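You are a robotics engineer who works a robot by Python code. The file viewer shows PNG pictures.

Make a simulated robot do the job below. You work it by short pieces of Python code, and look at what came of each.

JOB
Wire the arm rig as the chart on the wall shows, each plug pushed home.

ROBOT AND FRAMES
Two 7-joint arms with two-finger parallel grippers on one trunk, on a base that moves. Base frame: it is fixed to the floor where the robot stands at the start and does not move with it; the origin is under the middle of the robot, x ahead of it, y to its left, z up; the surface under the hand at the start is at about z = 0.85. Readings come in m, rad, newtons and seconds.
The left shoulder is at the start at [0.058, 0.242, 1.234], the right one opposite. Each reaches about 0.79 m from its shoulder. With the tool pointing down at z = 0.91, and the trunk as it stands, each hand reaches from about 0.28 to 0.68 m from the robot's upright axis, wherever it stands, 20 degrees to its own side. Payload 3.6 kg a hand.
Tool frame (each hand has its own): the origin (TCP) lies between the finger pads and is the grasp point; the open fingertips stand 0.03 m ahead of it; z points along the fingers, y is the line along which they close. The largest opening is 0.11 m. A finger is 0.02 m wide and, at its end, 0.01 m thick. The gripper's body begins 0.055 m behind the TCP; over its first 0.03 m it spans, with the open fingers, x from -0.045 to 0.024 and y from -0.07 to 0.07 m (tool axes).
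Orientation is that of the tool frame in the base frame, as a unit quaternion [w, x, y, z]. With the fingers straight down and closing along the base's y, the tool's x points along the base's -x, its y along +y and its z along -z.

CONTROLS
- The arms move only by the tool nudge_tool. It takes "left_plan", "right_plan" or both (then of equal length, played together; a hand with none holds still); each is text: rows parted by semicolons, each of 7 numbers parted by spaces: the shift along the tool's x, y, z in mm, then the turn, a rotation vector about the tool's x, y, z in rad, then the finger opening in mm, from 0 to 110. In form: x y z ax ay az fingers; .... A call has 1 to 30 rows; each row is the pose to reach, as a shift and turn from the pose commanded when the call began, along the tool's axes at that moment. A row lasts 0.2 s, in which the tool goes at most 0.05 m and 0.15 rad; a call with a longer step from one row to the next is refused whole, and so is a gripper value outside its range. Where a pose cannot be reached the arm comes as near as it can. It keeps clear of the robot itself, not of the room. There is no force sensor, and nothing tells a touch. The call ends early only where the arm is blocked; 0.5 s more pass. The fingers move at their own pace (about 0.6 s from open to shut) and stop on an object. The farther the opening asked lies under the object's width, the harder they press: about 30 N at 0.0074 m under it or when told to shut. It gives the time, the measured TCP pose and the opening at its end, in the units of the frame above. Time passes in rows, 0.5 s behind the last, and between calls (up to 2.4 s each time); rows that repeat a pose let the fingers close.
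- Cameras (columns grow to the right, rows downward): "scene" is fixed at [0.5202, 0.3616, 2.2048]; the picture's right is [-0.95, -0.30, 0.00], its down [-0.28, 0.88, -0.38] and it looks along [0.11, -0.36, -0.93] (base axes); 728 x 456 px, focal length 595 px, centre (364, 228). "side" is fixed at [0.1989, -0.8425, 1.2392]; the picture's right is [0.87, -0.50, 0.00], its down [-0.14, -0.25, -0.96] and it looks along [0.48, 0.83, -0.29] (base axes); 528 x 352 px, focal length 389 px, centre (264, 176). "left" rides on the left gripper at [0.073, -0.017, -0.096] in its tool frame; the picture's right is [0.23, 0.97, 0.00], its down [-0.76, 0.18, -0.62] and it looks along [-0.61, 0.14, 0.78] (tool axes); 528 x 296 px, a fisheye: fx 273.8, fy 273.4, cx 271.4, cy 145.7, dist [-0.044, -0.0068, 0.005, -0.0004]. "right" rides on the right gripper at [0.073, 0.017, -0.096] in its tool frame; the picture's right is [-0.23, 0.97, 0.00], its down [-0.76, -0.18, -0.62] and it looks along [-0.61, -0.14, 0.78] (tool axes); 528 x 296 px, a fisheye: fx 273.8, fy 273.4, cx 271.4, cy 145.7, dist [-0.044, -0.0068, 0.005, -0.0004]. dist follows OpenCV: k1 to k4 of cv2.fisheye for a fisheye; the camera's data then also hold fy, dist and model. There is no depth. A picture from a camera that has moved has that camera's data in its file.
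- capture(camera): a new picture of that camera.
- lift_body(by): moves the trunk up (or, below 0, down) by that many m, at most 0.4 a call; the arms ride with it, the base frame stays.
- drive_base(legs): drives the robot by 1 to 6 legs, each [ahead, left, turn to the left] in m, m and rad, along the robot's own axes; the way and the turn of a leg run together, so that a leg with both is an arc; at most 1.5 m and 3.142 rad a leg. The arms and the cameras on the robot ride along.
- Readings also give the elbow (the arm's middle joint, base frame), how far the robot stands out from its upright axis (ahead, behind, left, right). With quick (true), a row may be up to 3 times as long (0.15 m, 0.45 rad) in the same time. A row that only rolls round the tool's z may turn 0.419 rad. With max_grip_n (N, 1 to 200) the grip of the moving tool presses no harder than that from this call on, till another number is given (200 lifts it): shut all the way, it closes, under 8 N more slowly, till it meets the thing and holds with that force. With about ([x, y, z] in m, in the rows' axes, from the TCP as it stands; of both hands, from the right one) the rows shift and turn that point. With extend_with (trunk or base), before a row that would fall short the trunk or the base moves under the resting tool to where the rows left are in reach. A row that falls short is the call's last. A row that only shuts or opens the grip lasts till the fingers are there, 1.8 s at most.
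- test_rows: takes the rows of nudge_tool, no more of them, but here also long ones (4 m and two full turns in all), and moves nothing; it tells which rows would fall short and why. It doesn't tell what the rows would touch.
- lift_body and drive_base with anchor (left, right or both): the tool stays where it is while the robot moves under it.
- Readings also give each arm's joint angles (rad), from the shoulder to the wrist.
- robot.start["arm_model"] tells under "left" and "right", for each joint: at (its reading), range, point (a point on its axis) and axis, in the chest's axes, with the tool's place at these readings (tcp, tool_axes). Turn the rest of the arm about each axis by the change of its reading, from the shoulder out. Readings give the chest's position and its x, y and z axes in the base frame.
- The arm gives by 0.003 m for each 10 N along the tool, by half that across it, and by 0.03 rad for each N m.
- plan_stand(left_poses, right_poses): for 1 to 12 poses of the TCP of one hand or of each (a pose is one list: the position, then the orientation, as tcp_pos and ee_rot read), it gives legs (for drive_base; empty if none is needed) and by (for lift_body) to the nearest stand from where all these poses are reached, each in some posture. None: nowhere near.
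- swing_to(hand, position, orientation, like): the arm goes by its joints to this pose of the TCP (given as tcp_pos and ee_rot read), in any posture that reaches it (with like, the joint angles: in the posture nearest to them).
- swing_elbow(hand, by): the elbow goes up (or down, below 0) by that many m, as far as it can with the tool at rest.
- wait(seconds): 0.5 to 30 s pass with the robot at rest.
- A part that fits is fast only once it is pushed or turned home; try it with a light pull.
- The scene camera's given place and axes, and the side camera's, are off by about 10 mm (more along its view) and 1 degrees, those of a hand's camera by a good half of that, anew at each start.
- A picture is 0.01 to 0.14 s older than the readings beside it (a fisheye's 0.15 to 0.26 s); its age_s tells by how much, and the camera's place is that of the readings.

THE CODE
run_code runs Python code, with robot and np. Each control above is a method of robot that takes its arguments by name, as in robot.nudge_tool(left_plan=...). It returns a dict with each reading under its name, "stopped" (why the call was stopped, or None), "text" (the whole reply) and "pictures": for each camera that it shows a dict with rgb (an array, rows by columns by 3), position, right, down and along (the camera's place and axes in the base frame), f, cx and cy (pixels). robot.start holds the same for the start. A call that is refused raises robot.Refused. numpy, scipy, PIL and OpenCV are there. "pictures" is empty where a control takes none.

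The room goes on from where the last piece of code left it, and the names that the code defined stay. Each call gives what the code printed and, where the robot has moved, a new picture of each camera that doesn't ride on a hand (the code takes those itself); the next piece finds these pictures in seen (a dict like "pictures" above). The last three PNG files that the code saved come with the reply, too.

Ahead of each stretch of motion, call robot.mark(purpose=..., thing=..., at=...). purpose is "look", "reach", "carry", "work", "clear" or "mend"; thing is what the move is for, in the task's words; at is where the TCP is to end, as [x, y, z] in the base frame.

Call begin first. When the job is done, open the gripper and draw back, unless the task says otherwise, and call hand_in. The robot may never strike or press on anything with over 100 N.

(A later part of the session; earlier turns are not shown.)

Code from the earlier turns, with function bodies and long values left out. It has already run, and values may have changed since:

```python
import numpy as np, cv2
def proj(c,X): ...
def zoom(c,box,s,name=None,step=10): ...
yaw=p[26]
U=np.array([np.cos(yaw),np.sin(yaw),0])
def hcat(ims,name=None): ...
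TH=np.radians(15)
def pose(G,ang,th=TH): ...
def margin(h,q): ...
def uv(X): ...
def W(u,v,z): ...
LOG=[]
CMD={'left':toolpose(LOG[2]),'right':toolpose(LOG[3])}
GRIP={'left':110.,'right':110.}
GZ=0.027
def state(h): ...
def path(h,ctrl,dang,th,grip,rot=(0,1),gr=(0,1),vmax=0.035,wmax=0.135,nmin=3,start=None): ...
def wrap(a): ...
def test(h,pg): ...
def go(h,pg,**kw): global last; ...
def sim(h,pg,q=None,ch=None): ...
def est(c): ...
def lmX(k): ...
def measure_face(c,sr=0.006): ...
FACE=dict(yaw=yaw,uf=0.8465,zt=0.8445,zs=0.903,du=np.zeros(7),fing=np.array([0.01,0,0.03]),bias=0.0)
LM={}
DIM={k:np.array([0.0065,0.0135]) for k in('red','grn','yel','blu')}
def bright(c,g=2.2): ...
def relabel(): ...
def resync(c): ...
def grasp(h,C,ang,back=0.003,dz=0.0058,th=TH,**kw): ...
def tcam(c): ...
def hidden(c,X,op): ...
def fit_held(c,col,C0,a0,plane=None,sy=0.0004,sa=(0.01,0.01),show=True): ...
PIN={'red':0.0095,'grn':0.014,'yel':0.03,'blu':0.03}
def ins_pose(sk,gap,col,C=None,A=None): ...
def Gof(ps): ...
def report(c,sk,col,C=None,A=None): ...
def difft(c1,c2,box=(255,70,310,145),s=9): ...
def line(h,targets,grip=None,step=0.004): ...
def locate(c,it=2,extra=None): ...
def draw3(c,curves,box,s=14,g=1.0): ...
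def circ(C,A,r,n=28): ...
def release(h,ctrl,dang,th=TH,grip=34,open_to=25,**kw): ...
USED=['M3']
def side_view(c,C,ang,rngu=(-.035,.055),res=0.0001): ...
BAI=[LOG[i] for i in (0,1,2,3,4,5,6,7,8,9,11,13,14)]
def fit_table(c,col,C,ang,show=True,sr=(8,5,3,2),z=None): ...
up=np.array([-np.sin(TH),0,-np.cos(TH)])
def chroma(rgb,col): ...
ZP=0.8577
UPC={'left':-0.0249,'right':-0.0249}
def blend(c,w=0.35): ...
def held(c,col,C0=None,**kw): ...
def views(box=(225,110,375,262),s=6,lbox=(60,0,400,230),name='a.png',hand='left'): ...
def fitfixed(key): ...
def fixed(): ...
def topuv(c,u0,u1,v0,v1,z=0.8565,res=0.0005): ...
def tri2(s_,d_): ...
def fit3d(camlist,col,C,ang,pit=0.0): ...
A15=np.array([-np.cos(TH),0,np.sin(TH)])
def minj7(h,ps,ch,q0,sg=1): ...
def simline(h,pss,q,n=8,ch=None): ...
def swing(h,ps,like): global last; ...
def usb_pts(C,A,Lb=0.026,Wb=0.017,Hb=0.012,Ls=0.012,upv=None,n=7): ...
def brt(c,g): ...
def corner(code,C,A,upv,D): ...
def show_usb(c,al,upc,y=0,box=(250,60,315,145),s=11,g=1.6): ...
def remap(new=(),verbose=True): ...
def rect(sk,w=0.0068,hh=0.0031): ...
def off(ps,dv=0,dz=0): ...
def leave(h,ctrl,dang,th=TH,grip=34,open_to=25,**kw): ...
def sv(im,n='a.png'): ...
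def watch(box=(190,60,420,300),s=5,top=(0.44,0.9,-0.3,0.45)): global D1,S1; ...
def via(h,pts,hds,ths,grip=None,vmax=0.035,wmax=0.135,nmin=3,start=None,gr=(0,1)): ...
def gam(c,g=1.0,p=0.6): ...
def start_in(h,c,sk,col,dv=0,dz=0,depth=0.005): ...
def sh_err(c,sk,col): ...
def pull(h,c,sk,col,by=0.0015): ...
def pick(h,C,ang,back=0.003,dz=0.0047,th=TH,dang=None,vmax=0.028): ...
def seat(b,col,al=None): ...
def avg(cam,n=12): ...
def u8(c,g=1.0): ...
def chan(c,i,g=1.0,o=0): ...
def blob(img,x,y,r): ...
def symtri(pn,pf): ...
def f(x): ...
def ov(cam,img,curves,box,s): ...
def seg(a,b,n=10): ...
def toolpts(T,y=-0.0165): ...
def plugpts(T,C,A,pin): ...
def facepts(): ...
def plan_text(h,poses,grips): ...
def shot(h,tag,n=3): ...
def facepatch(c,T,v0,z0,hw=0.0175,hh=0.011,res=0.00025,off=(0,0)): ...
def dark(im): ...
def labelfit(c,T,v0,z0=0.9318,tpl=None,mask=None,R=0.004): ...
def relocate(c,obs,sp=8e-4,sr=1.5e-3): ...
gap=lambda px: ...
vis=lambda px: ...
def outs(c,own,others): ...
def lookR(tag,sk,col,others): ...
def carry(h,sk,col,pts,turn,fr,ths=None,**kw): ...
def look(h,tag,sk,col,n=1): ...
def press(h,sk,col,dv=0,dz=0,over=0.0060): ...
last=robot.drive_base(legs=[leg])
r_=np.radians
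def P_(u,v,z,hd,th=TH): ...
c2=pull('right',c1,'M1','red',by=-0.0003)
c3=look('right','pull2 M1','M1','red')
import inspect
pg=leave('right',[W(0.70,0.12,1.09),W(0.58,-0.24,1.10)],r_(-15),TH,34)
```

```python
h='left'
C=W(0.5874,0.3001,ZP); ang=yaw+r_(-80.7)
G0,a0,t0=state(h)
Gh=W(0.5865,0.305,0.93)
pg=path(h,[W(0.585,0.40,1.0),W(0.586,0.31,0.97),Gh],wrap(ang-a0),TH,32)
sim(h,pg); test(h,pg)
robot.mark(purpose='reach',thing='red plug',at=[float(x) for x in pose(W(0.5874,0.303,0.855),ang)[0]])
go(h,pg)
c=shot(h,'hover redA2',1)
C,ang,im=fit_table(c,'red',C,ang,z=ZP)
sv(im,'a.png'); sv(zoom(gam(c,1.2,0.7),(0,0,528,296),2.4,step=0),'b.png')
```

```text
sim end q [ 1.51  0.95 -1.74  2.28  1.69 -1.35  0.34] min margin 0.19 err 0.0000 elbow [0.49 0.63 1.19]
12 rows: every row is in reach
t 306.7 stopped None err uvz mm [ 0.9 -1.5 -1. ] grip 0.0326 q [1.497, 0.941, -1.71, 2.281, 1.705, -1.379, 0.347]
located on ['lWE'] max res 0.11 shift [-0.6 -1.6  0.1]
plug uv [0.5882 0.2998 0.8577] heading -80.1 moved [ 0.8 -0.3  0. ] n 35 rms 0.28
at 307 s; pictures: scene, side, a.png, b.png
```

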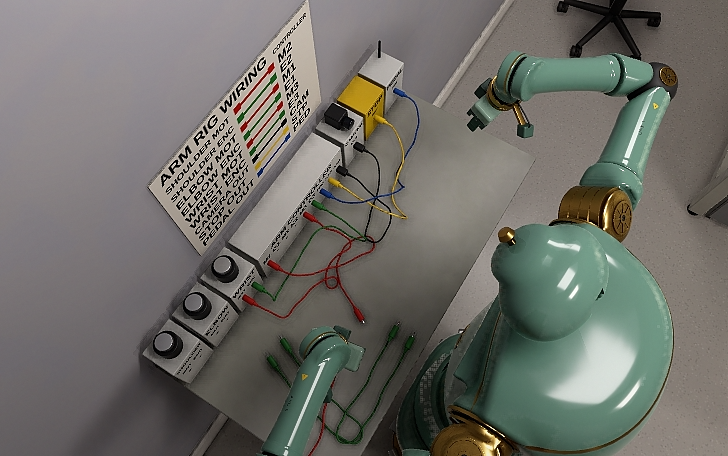

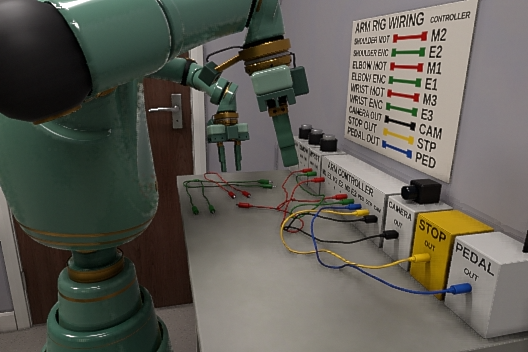

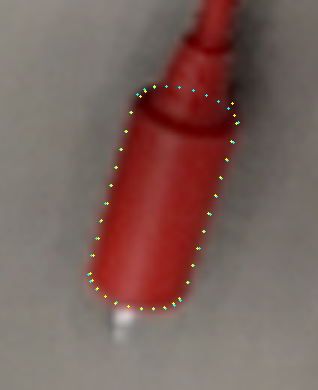

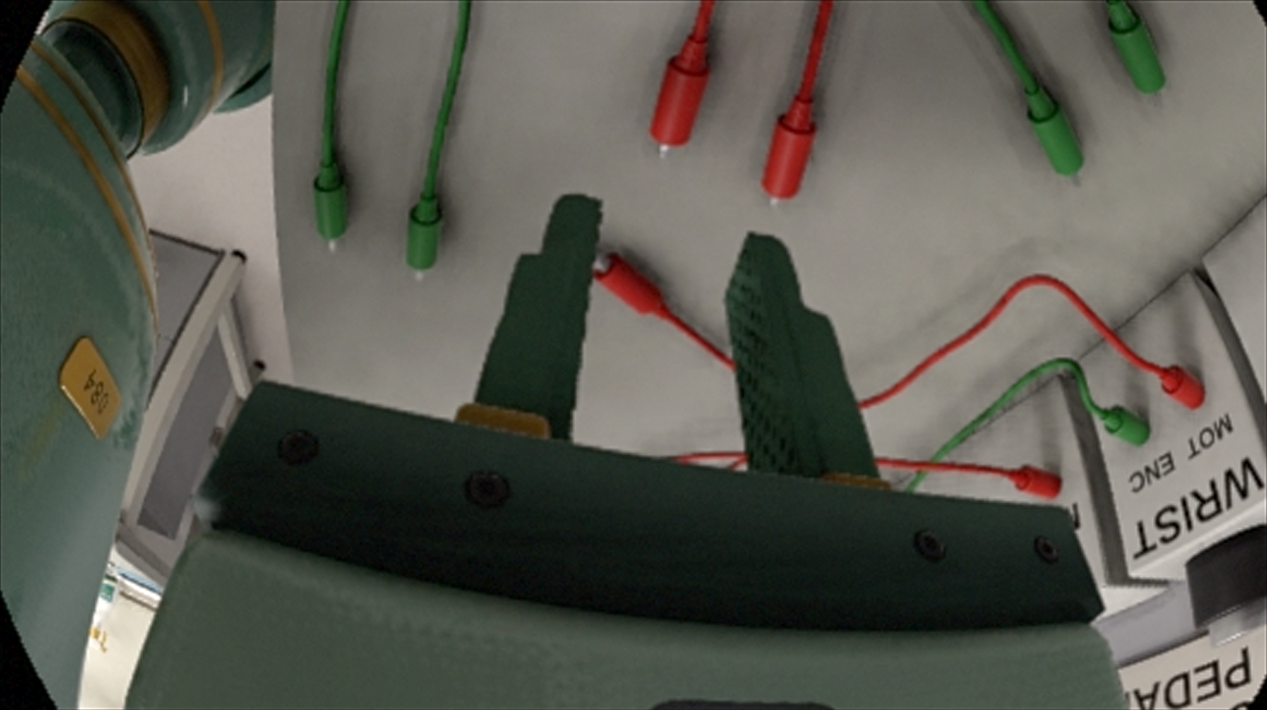

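```python
blend(c); resync(c)
pick(h,C,ang,dz=0.0044,back=0.003)
b=shot(h,'held redA2',1)
r=seat(b,'red')
sv(r[2],'a.png'); sv(zoom(gam(b,1.3,0.6),(200,40,360,170),6),'b.png')
```

```text
shift [  0.2  -1.  -75.5] turn 0.7
t 308.6 stopped None err uvz mm [-0.2 -0.5  1.2] grip 0.0128 q [1.309, 0.901, -1.751, 2.171, 1.457, -1.251, 0.3]
located on ['lWE'] max res 0.06 shift [-0.4 -1.  -0. ]
0.008 held C [-2.74  0.13 26.5 ] yaw/pitch [-0.004 -0.008] n 19 rms 0.35 along 9.51 
0.0105 held C [-2.72  0.13 26.5 ] yaw/pitch [-0.004 -0.009] n 19 rms 0.35 along 9.49 
0.013 held C [-2.74  0.13 26.5 ] yaw/pitch [-0.004 -0.008] n 19 rms 0.35 along 9.51
at 309 s; pictures: scene, side, a.png, b.png
```

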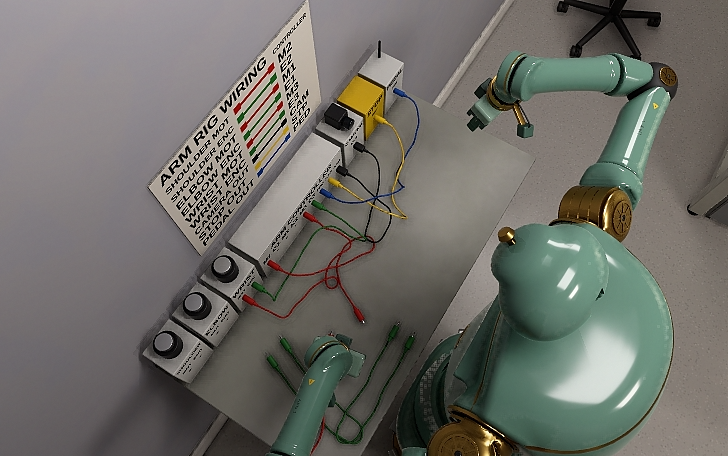

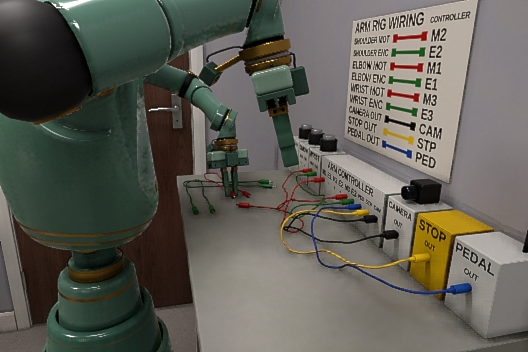

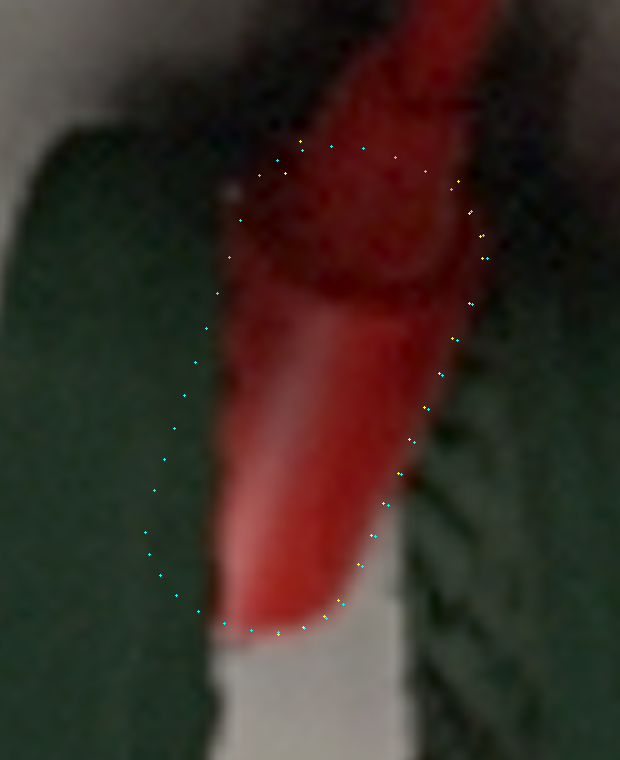

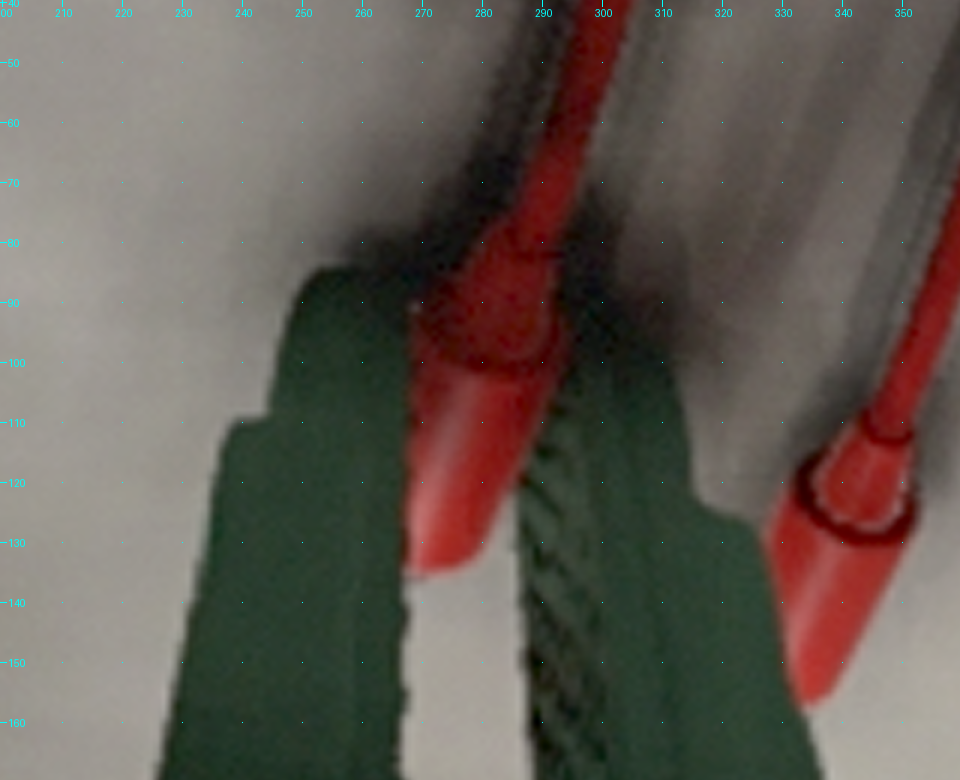

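```python
HA=A15; HC=A15*0.0095+up*UPC[h]
G0,a0,t0=state(h); turn=wrap(yaw-a0); print(np.degrees(turn))
pts=[W(0.588,0.335,0.94),W(0.61,0.45,1.08),W(0.69,0.515,1.125),W(0.765,0.517,1.02),W(0.785,0.517,0.94)]
ps=ins_pose('SM',PIN['red']+0.007,'red'); p1=(ps[0]-U*0.006,ps[1])
pg=via(h,pts+[Gof(p1)],turn*np.array([0.05,0.45,0.85,1,1,1]),[TH]*6)
q=sim(h,pg); test(h,pg)
q=simline(h,[ins_pose('SM',-0.007,'red')],q)
# following steps, reach only
for tg in [P_(0.76,0.5,1.0,0),P_(0.7115,0.4027,0.855,-19),P_(0.76,0.46,0.95,0),ins_pose('SE',-0.007,'grn'),P_(0.72,0.40,1.0,-30),P_(0.6294,0.2956,0.855,-73),P_(0.70,0.18,0.95,-30),ins_pose('M2',-0.007,'red'),P_(0.74,0.25,1.0,-10),P_(0.709,0.355,0.855,-23),P_(0.74,0.2,0.97,-10),ins_pose('E2',-0.007,'grn')]:
    q=simline(h,[tg],q); print('   margin',margin(h,q).min().round(2))
Pt=W(0.585,0.47,0.852)
print([round(float(np.linalg.norm(Gof(p)-Pt)),3) for p in pg[0]])
```

```text
80.12039134929636
sim end q [ 1.51  0.96 -1.68  1.48  1.7  -1.28  0.95] min margin 0.13 err 0.0000 elbow [0.49 0.63 1.19]
22 rows: every row is in reach
[0.83 0.52 0.91] [ 1.51  0.87 -1.66  1.31  1.75 -1.29  0.86] e 0.0000 el [0.51 0.61 1.19]
[0.76 0.5  1.  ] [ 1.71  1.09 -1.67  1.77  1.85 -1.53  1.16] e 0.0000 el [0.46 0.66 1.23]
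   margin 0.75
[0.71 0.4  0.86] [ 1.4   0.95 -1.76  1.87  1.42 -1.21  1.07] e 0.0000 el [0.49 0.63 1.17]
   margin 0.64
[0.76 0.46 0.95] [ 1.61  1.   -1.71  1.78  1.7  -1.43  1.26] e 0.0000 el [0.48 0.64 1.21]
   margin 0.73
[0.83 0.48 0.91] [ 1.51  0.82 -1.67  1.36  1.72 -1.31  0.97] e 0.0000 el [0.52 0.6  1.19]
   margin 0.89
[0.72 0.4  1.  ] [ 1.68  1.02 -1.64  1.97  1.87 -1.5   0.89] e 0.0000 el [0.48 0.64 1.23]
   margin 0.55
[0.63 0.3  0.86] [ 1.33  0.83 -1.73  2.04  1.5  -1.24  0.35] e 0.0000 el [0.51 0.61 1.15]
   margin 0.48
[0.7  0.18 0.95] [ 1.59  0.4  -1.69  1.83  1.68 -1.54  1.42] e 0.0000 el [0.59 0.49 1.2 ]
   margin 0.68
[0.83 0.15 0.91] [ 1.5   0.04 -1.68  1.03  1.67 -1.49  1.5 ] e 0.0000 el [0.6  0.38 1.17]
   margin 0.44
[0.74 0.25 1.  ] [ 1.7   0.53 -1.67  1.81  1.82 -1.64  1.64] e 0.0000 el [0.58 0.53 1.24]
   margin 0.7
[0.71 0.36 0.86] [ 1.35  0.84 -1.7   1.88  1.41 -1.29  1.13] e 0.0000 el [0.51 0.61 1.15]
   margin 0.64
[0.74 0.2  0.97] [ 1.63  0.38 -1.67  1.71  1.75 -1.63  1.7 ] e 0.0000 el [0.59 0.48 1.21]
   margin 0.78
[0.83 0.12 0.91] [ 1.48 -0.09 -1.63  0.88  1.66 -1.51  1.47] e 0.0000 el [0.59 0.34 1.17]
   margin 0.31
[0.165, 0.161, 0.16, 0.162, 0.167, 0.176, 0.19, 0.207, 0.227, 0.247, 0.264, 0.279, 0.292, 0.296, 0.286, 0.272, 0.258, 0.243, 0.23, 0.223, 0.227, 0.229]
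at 309 s; pictures: scene, side
```

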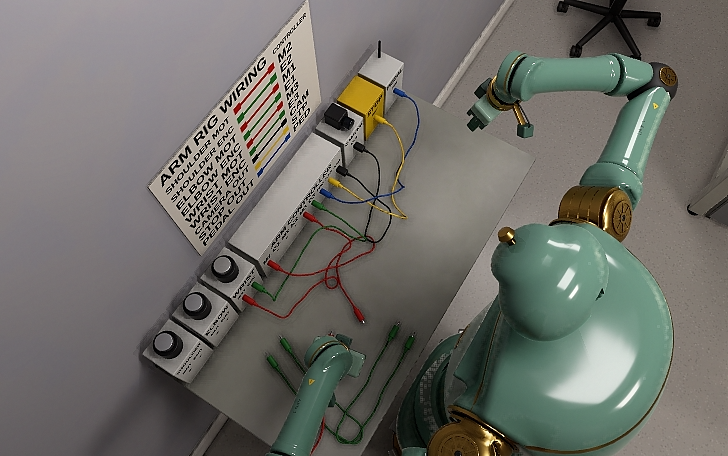

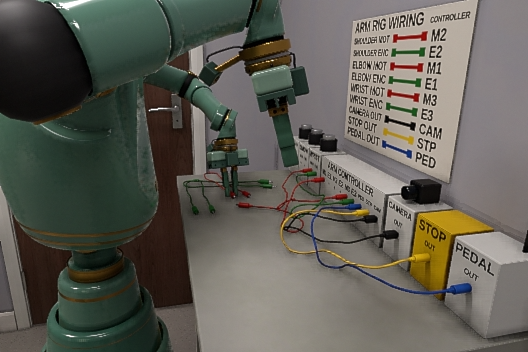

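```python
print(FACE['du'],{k:LM[k] for k in ['SM','SE','EM']})
pts=[W(0.588,0.335,0.945),W(0.61,0.45,1.10),W(0.685,0.512,1.15),W(0.76,0.517,1.03),W(0.783,0.517,0.945)]
pg=carry(h,'SM','red',pts,turn,[0.05,0.45,0.85,1,1])
print([round(float(np.linalg.norm(Gof(p)-Pt)),3) for p in pg[0]])
go(h,pg)
c=look(h,'pre SM','SM','red')
sv(zoom(gam(c,1.1,0.7),(0,0,528,296),2.4,step=0),'c.png')
watch(box=(160,120,340,240),s=6,top=(0.44,0.9,0.0,0.65))
```

```text
[ 0.0002  0.      0.0001 -0.     -0.0001  0.      0.0001] {'SM': {'kind': 's', 'v': np.float64(0.5168543779843915), 'z': np.float64(0.9098033130982135), 'box': 0}, 'SE': {'kind': 's', 'v': np.float64(0.4805496433527053), 'z': np.float64(0.9097993253089744), 'box': 0}, 'EM': {'kind': 's', 'v': np.float64(0.41998931379601195), 'z': np.float64(0.9098014145256668), 'box': 1}}
25 rows; lowest 0.863
sim end q [ 1.51  0.94 -1.68  1.44  1.71 -1.28  0.93] min margin 0.12 err 0.0000 elbow [0.5  0.63 1.19]
25 rows: every row is in reach
[0.165, 0.162, 0.161, 0.165, 0.172, 0.183, 0.197, 0.216, 0.237, 0.26, 0.279, 0.296, 0.309, 0.317, 0.308, 0.292, 0.274, 0.257, 0.241, 0.229, 0.224, 0.227, 0.229, 0.233, 0.234]
t 313.9 stopped None err uvz mm [-1.   0.9  1.6] grip 0.0127 q [1.506, 0.949, -1.67, 1.457, 1.707, -1.292, 0.942]
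located on ['SE', 'EM', 'EE'] max res 0.35 shift [-2.8  0.5 -0.3]
shoulder-socket uvz mm [-20.17   1.48   1.8 ] tip [-10.67   1.5    1.84] axis [1.    0.002 0.004] | vs cmd [-3.8  1.4  1.7]
at 314 s; pictures: scene, side, c.png, b.png, a.png
```

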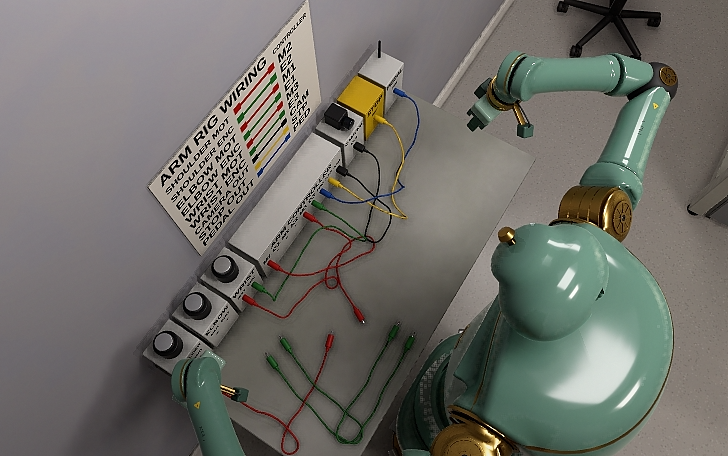

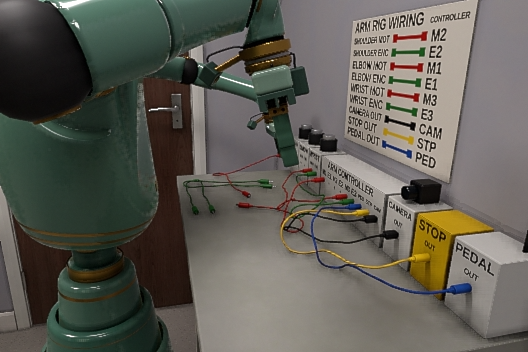

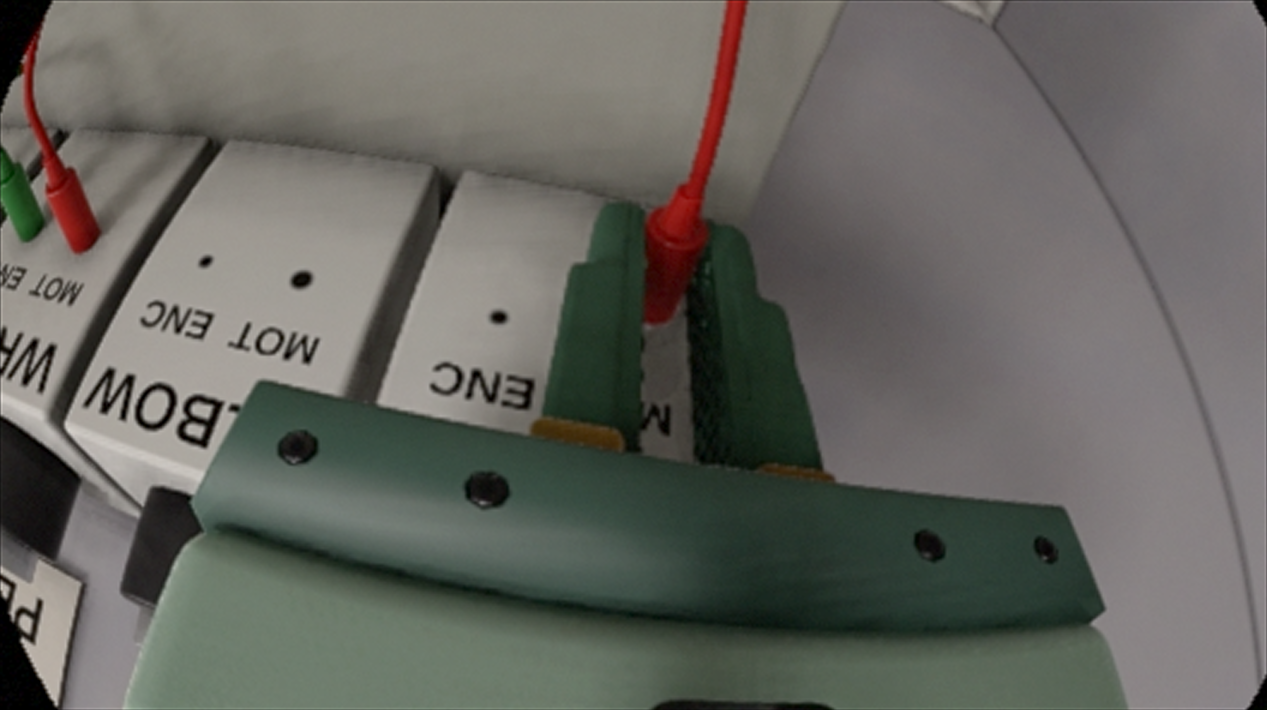

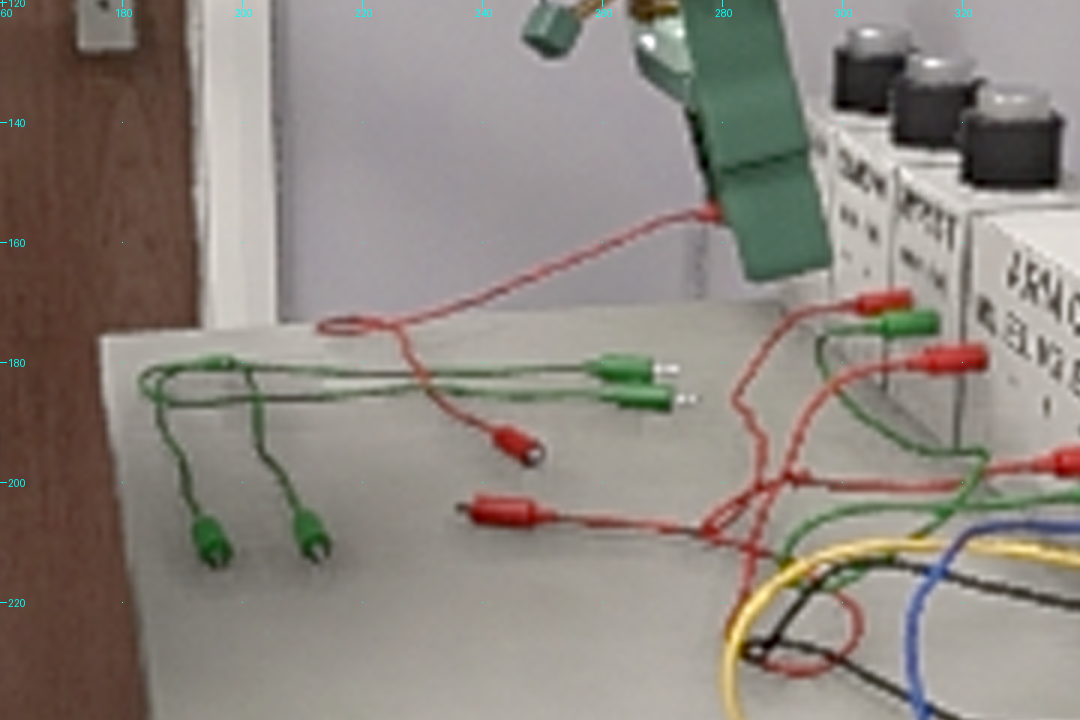

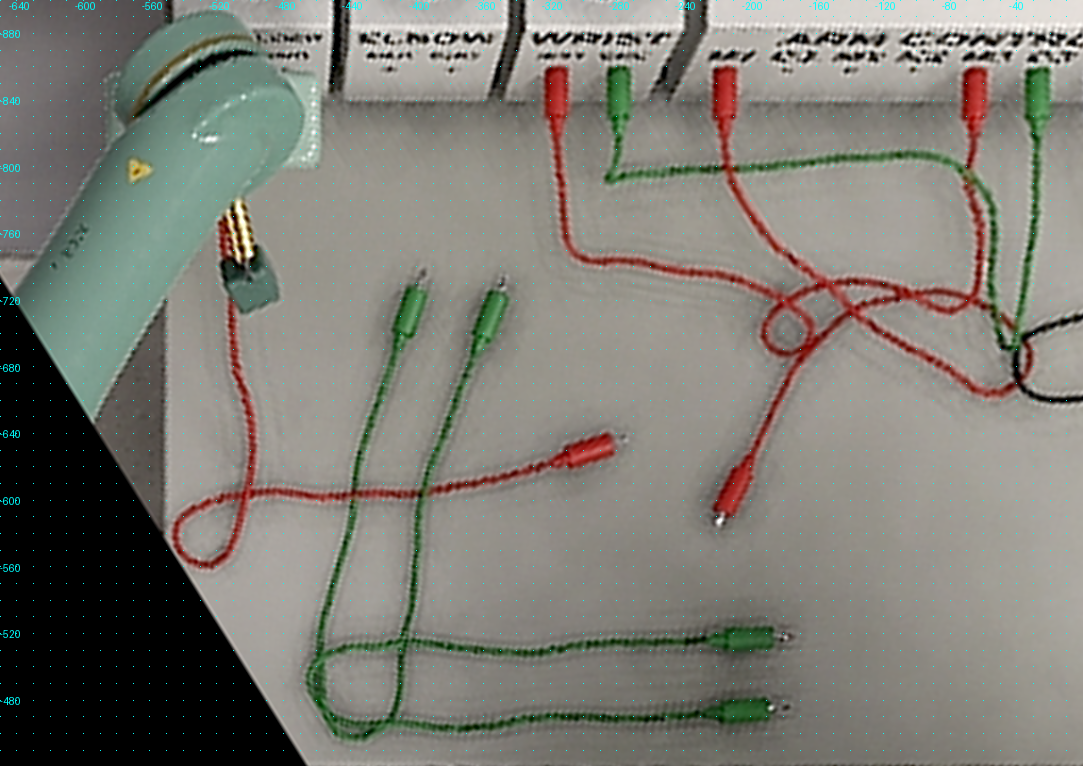

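```python
c0=c
c=look(h,'pre SM b','SM','red')
print({k:v.round(2) for k,v in c['rlm'].items()})
print(len(BAI),[ (b_['tag'],[k for k in b_.get('lm',{}) if k in('SM','SE','EM','EE')]) for b_ in BAI if any(k in b_.get('lm',{}) for k in ('SM','SE','EM','EE'))])
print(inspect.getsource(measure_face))
sv(zoom(gam(c,1.3,0.6),(180,70,340,200),6),'a.png')
```

```text
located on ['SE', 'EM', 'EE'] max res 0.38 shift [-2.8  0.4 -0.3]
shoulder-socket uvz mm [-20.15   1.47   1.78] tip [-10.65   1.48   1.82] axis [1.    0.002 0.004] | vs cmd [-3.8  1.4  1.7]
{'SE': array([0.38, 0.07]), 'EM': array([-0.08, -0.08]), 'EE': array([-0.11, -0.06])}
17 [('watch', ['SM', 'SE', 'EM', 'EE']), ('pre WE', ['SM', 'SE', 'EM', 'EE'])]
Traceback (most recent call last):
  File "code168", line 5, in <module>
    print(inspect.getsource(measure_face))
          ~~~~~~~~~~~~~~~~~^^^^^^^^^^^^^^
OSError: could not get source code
at 314 s; pictures: none, as the robot has not moved
```

```python
import copy
LM0=copy.deepcopy(LM); F0=copy.deepcopy(FACE); yaw0=yaw
remap([c])
print({k:v.round(2) for k,v in c['rlm'].items()})
report(c,'SM','red')
for k in ['SM','SE','EM','EE','WM','WE','M1','E1','M2','E2']: print(k,round(LM[k]['v']*1e3,2),round(LM[k]['z']*1e3,2),uv(lmX(k)).round(4))
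print([ (b_['i'],b_['tag'],b_['hand']) for b_ in LOG[-30:]])
X=np.array([lmX(k) for k in ['SM','SE','EM','EE']]); print(proj(est(c),X))
sv(zoom(gam(c,1.3,0.6),(180,70,340,200),6),'a.png')
```

```text
uf 0.8399 zs 0.9099 yaw -15.068 du [ 0.08  0.2   0.11 -0.   -0.11  0.01  0.1 ] {'SM': 516.8, 'SE': 480.2, 'EM': 420.2, 'EE': 384.2, 'WM': 323.8, 'WE': 287.8, 'M1': 226.5, 'E1': 190.4, 'M2': 154.4, 'E2': 118.3, 'M3': 82.5, 'E3': 46.3, 'PED': 10.3, 'STP': -25.8, 'CAM': -61.8, 'CAMERA': -140.7, 'STOP': -236.9, 'PEDAL': -333.1}
{}
{'SE': array([ 0.1 , -0.02]), 'EM': array([ 0.  , -0.04]), 'EE': array([-0.14, -0.09])}
shoulder-socket uvz mm [-19.19   1.29   1.1 ] tip [-9.69  1.32  1.15] axis [1.    0.003 0.004] | vs cmd [-2.6  0.9  1.1]
SM 516.75 909.88 [0.84   0.5168 0.9099]
SE 480.19 909.91 [0.84   0.4802 0.9099]
EM 420.23 909.85 [0.8401 0.4202 0.9098]
EE 384.15 909.82 [0.8401 0.3842 0.9098]
WM 323.82 909.88 [0.8401 0.3238 0.9099]
WE 287.76 909.88 [0.8401 0.2878 0.9099]
M1 226.53 909.87 [0.8399 0.2265 0.9099]
E1 190.43 909.85 [0.8399 0.1904 0.9098]
M2 154.39 909.84 [0.8399 0.1544 0.9098]
E2 118.27 909.82 [0.8399 0.1183 0.9098]
[(70, 'pre2 PEDAL', 'right'), (71, 'in PEDAL', 'right'), (72, 'home PEDAL', 'right'), (73, 'pull PEDAL', 'right'), (74, 'way y1', 'right'), (75, 'grip y1', 'right'), (76, 'pre STP', 'right'), (77, 'in STP', 'right'), (78, 'home STP', 'right'), (79, 'pull STP', 'right'), (80, 'hover b1', 'right'), (81, 'grip b1', 'right'), (82, 'pre PED', 'right'), (83, 'in PED', 'right'), (84, 'home PED', 'right'), (85, 'pull PED', 'right'), (86, 'right group done', 'right'), (87, 'after drive', 'right'), (88, 'after drive', 'left'), (89, 'grip redB1', 'right'), (90, 'pre M1', 'right'), (91, 'in M1', 'right'), (92, 'in2 M1', 'right'), (93, 'home M1', 'right'), (94, 'pull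 M1', 'right'), (95, 'pull2 M1', 'right'), (96, 'hover redA2', 'left'), (97, 'held redA2', 'left'), (98, 'pre SM', 'left'), (99, 'pre SM b', 'left')]
[[262.3865 142.2469]
 [207.4818 131.7489]
 [125.2007 116.0824]
 [ 85.1361 108.4543]]
at 314 s; pictures: a.png
```

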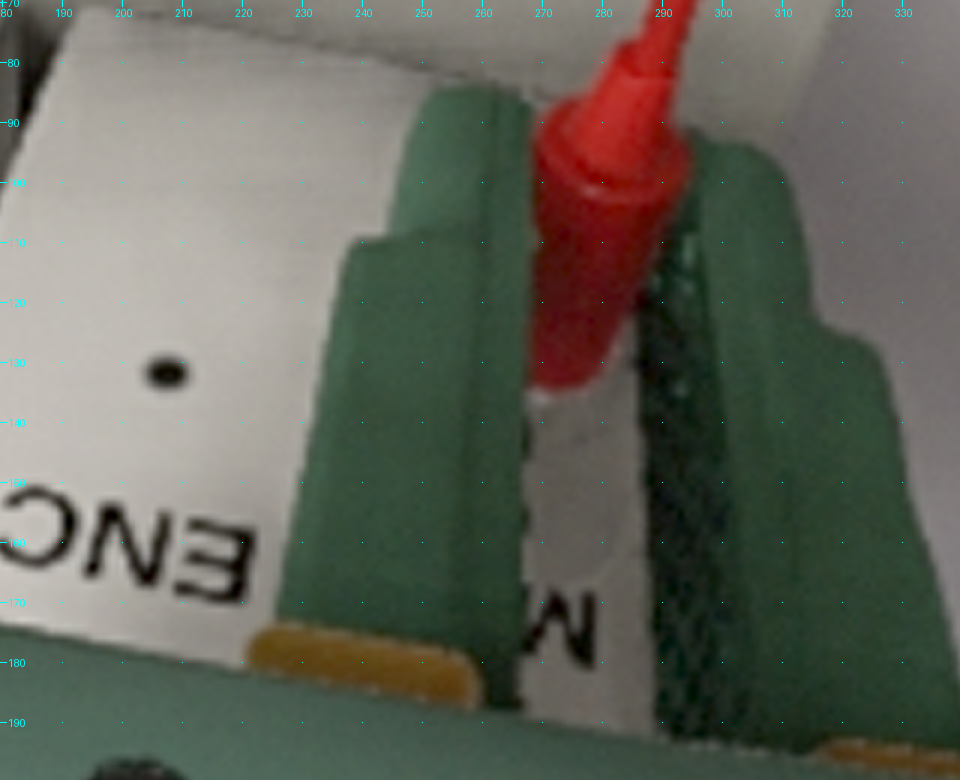

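```python
LM['SM']['v']=0.5164
c=start_in(h,c,'SM','red',dz=-0.0002,depth=0.005)
print({k:v.round(2) for k,v in c['rlm'].items()})
sv(zoom(gam(c,1.3,0.6),(180,70,340,200),6),'a.png')
```

```text
t 315.4 stopped None err uvz mm [-0.2 -0.4  0. ] grip 0.0127 q [1.501, 0.901, -1.658, 1.372, 1.74, -1.297, 0.892]
located on ['SE', 'EM', 'EE'] max res 0.05 shift [-1.   0.8 -0.5]
shoulder-socket uvz mm [-6.29 -0.01 -0.15] tip [ 3.21 -0.05 -0.22] axis [ 1.    -0.005 -0.007] | vs cmd [-1.6  0.2  0.2]
{'SE': array([0.05, 0.02]), 'EM': array([-0.  , -0.01]), 'EE': array([-0.03, -0.04])}
at 315 s; pictures: scene, side, a.png
```

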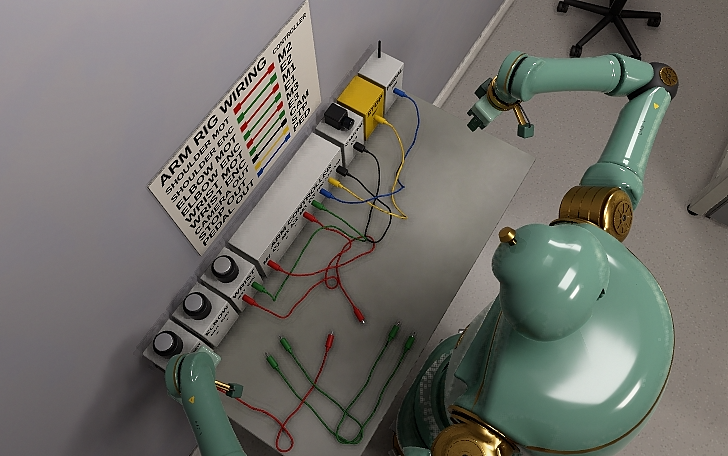

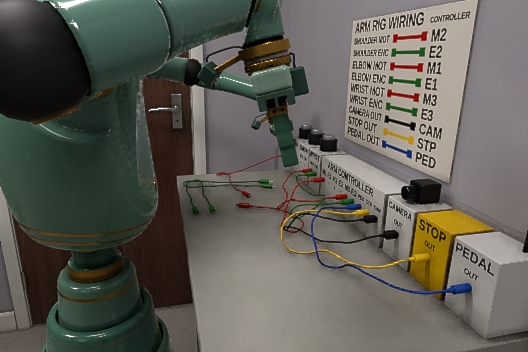

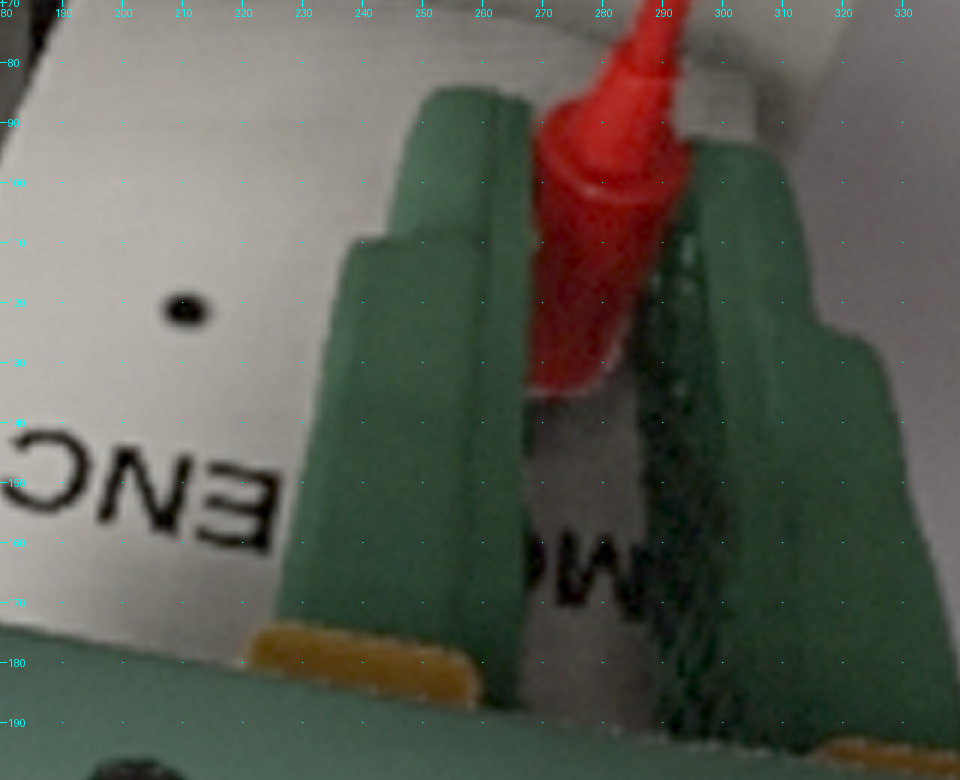

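```python
c1=press(h,'SM','red')
e=sh_err(c1,'SM','red')[0]
ims=[zoom(gam(c1,1.3,0.6),(230,70,330,170),5)]
if abs(e)<0.8:
    c2=pull(h,c1,'SM','red'); ims.append(zoom(gam(c2,1.3,0.6),(230,70,330,170),5))
sv(hcat(ims),'a.png')
```

```text
t 316.5 stopped None err uvz mm [-4.  -0.3 -0.1] grip 0.0127 q [1.499, 0.871, -1.651, 1.319, 1.759, -1.309, 0.867]
located on ['SE', 'EM', 'EE'] max res 0.07 shift [-0.9  0.4 -0. ]
shoulder-socket uvz mm [ 0.34 -0.06 -0.16] tip [ 9.83 -0.09 -0.29] axis [ 1.    -0.003 -0.014] | vs cmd [-5.3  0.1  0.2]
t 317.3 stopped None err uvz mm [ 2.5 -0.4 -0.5] grip 0.0127 q [1.497, 0.888, -1.651, 1.354, 1.735, -1.295, 0.888]
located on ['SE', 'EM', 'EE'] max res 0.07 shift [-0.8  0.4  0.1]
shoulder-socket uvz mm [ 0.28 -0.09 -0.08] tip [ 9.78 -0.12 -0.09] axis [ 1.    -0.002 -0.002] | vs cmd [ 1.1  0.  -0. ]
at 317 s; pictures: scene, side, a.png
```

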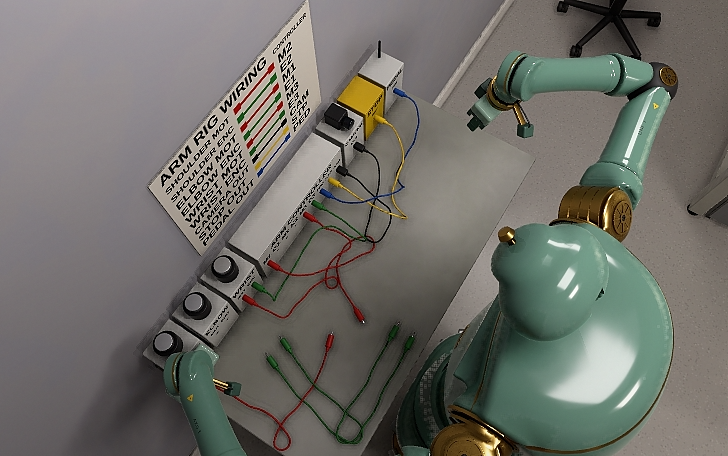

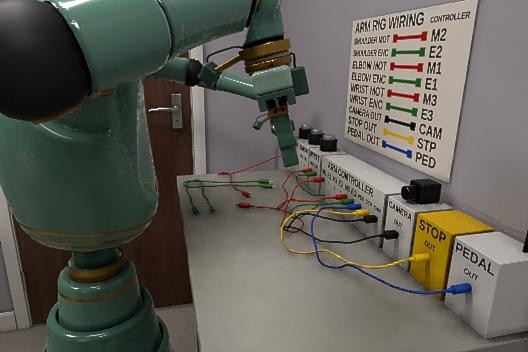

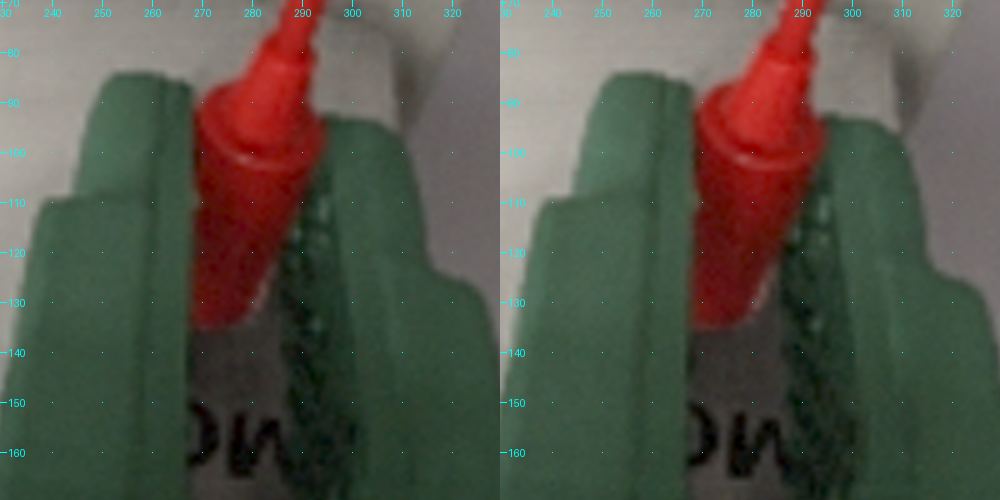

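```python
USED.append('SM')
C=W(0.7115,0.4027,ZP); ang=yaw+r_(-18.8)
G0,a0,t0=state(h)
pg=leave(h,[W(0.72,0.42,1.01),W(0.708,0.404,0.935)],wrap(ang-a0),TH,32)
sim(h,pg); test(h,pg); print([tuple(uv(Gof(p)).round(3)) for p in pg[0]])
robot.mark(purpose='clear',thing='red plug in SHOULDER MOT',at=[float(x) for x in pg[0][-1][0]])
go(h,pg)
c=shot(h,'hover grnA1',1)
C,ang,im=fit_table(c,'grn',C,ang,z=ZP)
sv(im,'a.png'); sv(zoom(gam(c,1.2,0.7),(0,0,528,296),2.4,step=0),'b.png')
```

```text
sim end q [ 1.55  1.02 -1.7   2.    1.63 -1.4   1.12] min margin 0.51 err 0.0000 elbow [0.48 0.64 1.2 ]
11 rows: every row is in reach
[(np.float64(0.824), np.float64(0.516), np.float64(0.909)), (np.float64(0.824), np.float64(0.516), np.float64(0.909)), (np.float64(0.821), np.float64(0.516), np.float64(0.916)), (np.float64(0.813), np.float64(0.512), np.float64(0.938)), (np.float64(0.798), np.float64(0.5), np.float64(0.962)), (np.float64(0.778), np.float64(0.482), np.float64(0.978)), (np.float64(0.756), np.float64(0.459), np.float64(0.984)), (np.float64(0.735), np.float64(0.436), np.float64(0.98)), (np.float64(0.717), np.float64(0.416), np.float64(0.962)), (np.float64(0.709), np.float64(0.406), np.float64(0.942)), (np.float64(0.708), np.float64(0.404), np.float64(0.935))]
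t 320.5 stopped None err uvz mm [0.9 0.7 1.2] grip 0.0317 q [1.562, 1.011, -1.707, 1.993, 1.641, -1.401, 1.129]
located on ['EE', 'E2'] max res 0.04 shift [-0.   0.   0.8]
plug uv [0.712  0.4047 0.8577] heading -19.0 moved [0.5 2.  0. ] n 37 rms 0.44
at 321 s; pictures: scene, side, a.png, b.png
```

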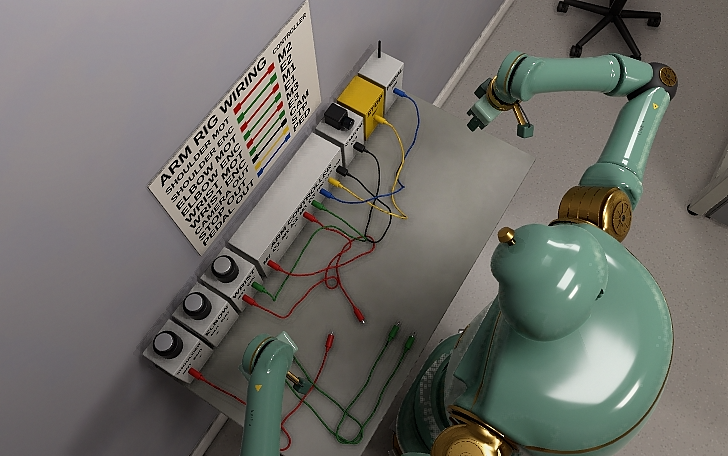

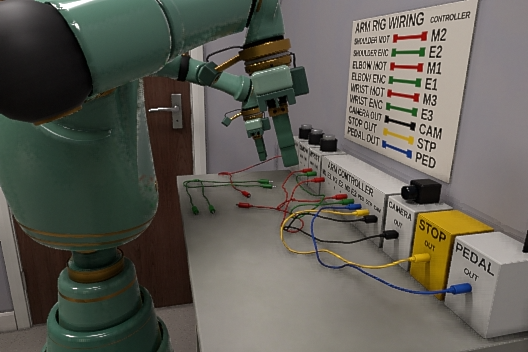

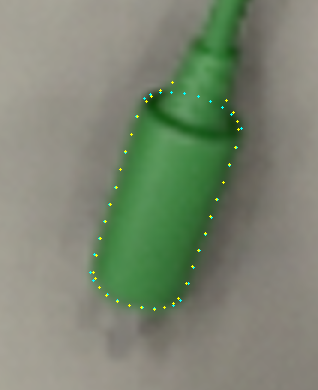

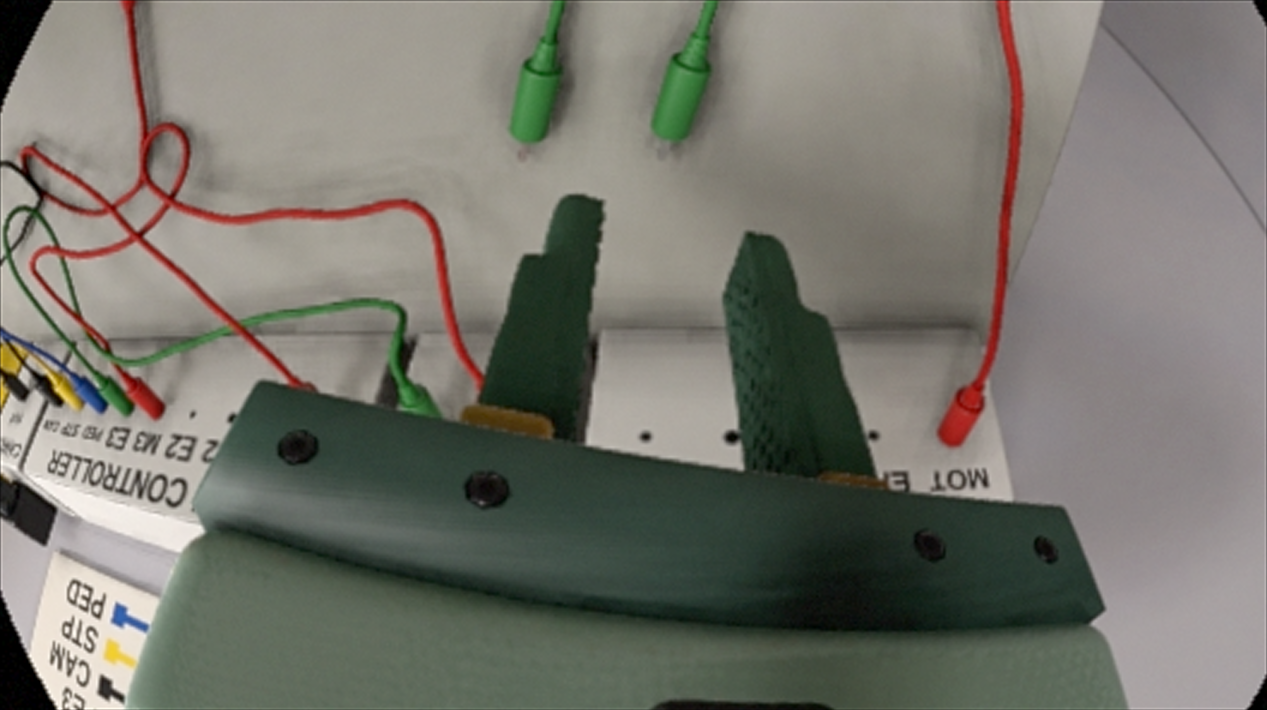

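```python
robot.mark(purpose='reach',thing='green plug',at=[float(x) for x in pose(C,ang)[0]])
blend(c); resync(c)
pick(h,C,ang,dz=0.0042,back=0.003)
b=shot(h,'held grnA1',1)
r=seat(b,'grn')
sv(r[2],'a.png'); sv(zoom(gam(b,1.3,0.6),(200,40,360,170),6),'b.png')
```

```text
shift [  1.    1.3 -80.9] turn -0.6
t 322.5 stopped None err uvz mm [ 2.2 -2.5  0.9] grip 0.0124 q [1.396, 0.953, -1.758, 1.878, 1.412, -1.203, 1.072]
located on ['E2'] max res 0.05 shift [-0.3 -0.3  0.5]
0.008 held C [-1.96  0.16 26.29] yaw/pitch [-0.   -0.01] n 9 rms 0.41 along 8.69 
0.0105 held C [-1.95  0.14 26.28] yaw/pitch [ 0.   -0.01] n 9 rms 0.40 along 8.69 
0.013 held C [-2.77  0.03 26.5 ] yaw/pitch [ 0.002 -0.013] n 10 rms 0.41 along 9.54
at 323 s; pictures: scene, side, a.png, b.png
```

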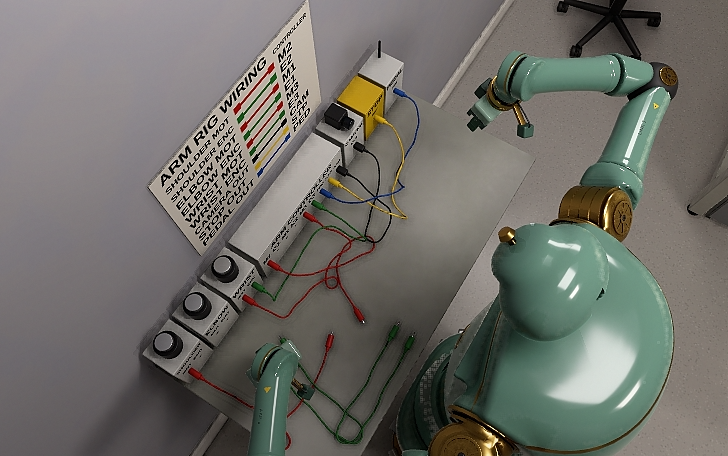

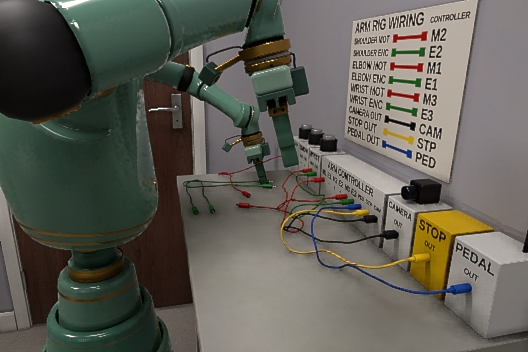

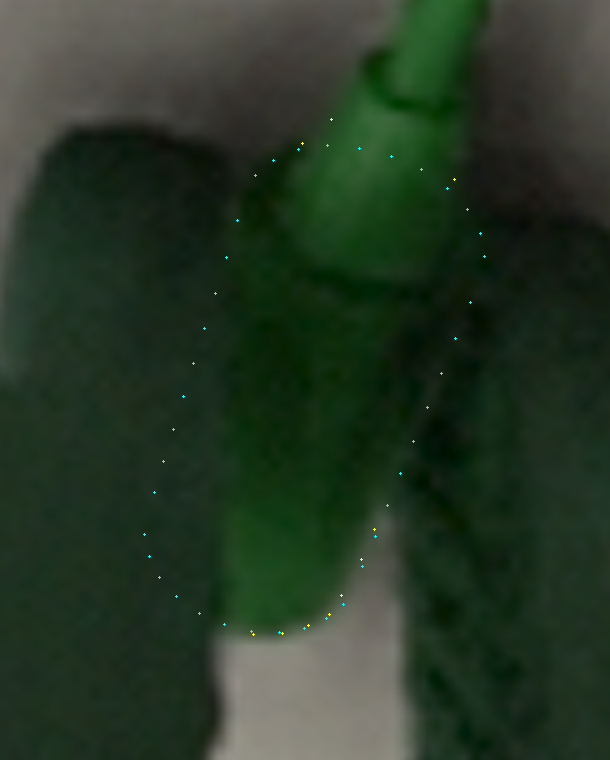

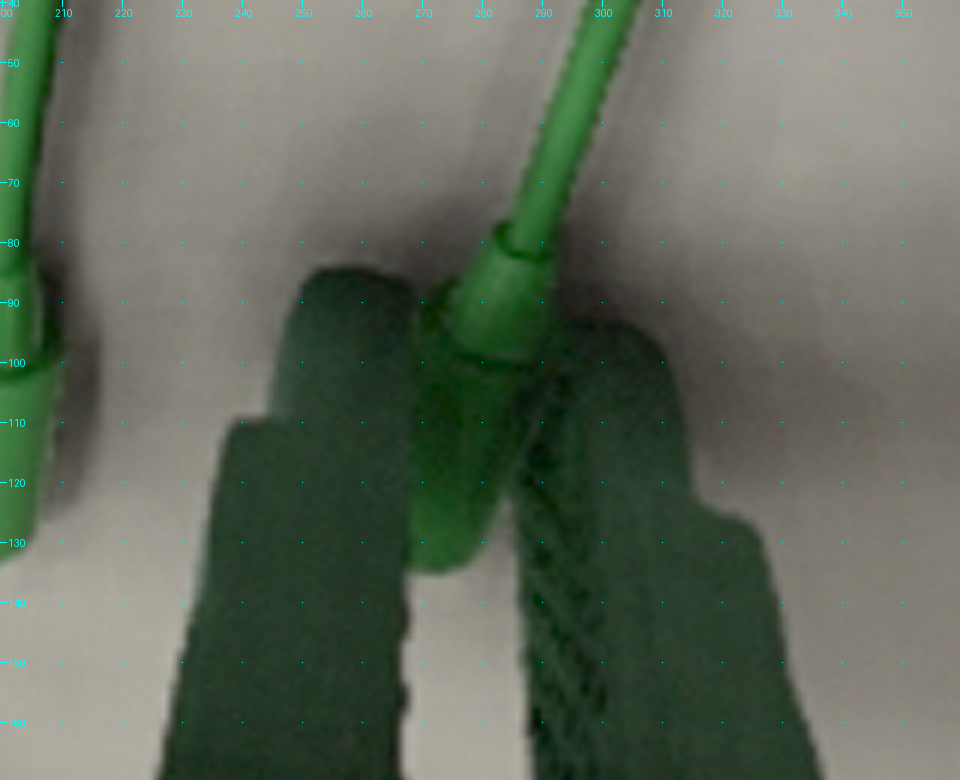

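```python
HA=A15; HC=A15*0.0092+up*UPC[h]
G0,a0,t0=state(h); turn=wrap(yaw-a0)
pg=carry(h,'SE','grn',[W(0.716,0.411,0.885),W(0.748,0.455,0.915)],turn,[0.15,0.75],vmax=0.025)
go(h,pg)
c=look(h,'pre SE','SE','grn')
print({k:v.round(2) for k,v in c['rlm'].items()})
sv(zoom(gam(c,1.1,0.7),(0,0,528,296),2.4,step=0),'c.png')
watch(box=(160,120,340,240),s=6,top=(0.44,0.9,0.0,0.65))
```

```text
11 rows; lowest 0.86
sim end q [ 1.51  0.89 -1.69  1.5   1.67 -1.3   1.06] min margin 0.62 err 0.0000 elbow [0.51 0.62 1.19]
11 rows: every row is in reach
t 325.1 stopped None err uvz mm [ 1.8 -2.  -0.6] grip 0.0 q [1.503, 0.895, -1.667, 1.504, 1.67, -1.314, 1.049]
located on ['EM', 'EE', 'lWE'] max res 0.89 shift [-0.9  1.4  0. ]
shoulder-socket uvz mm [-19.01  -0.69   0.35] tip [-5.01 -0.82  0.44] axis [ 1.    -0.01   0.006] | vs cmd [ 1.8 -0.4  0.2]
{'EM': array([0.09, 0.01]), 'EE': array([0.01, 0.05]), 'lWE': array([-0.89, -0.07])}
at 325 s; pictures: scene, side, c.png, b.png, a.png
```

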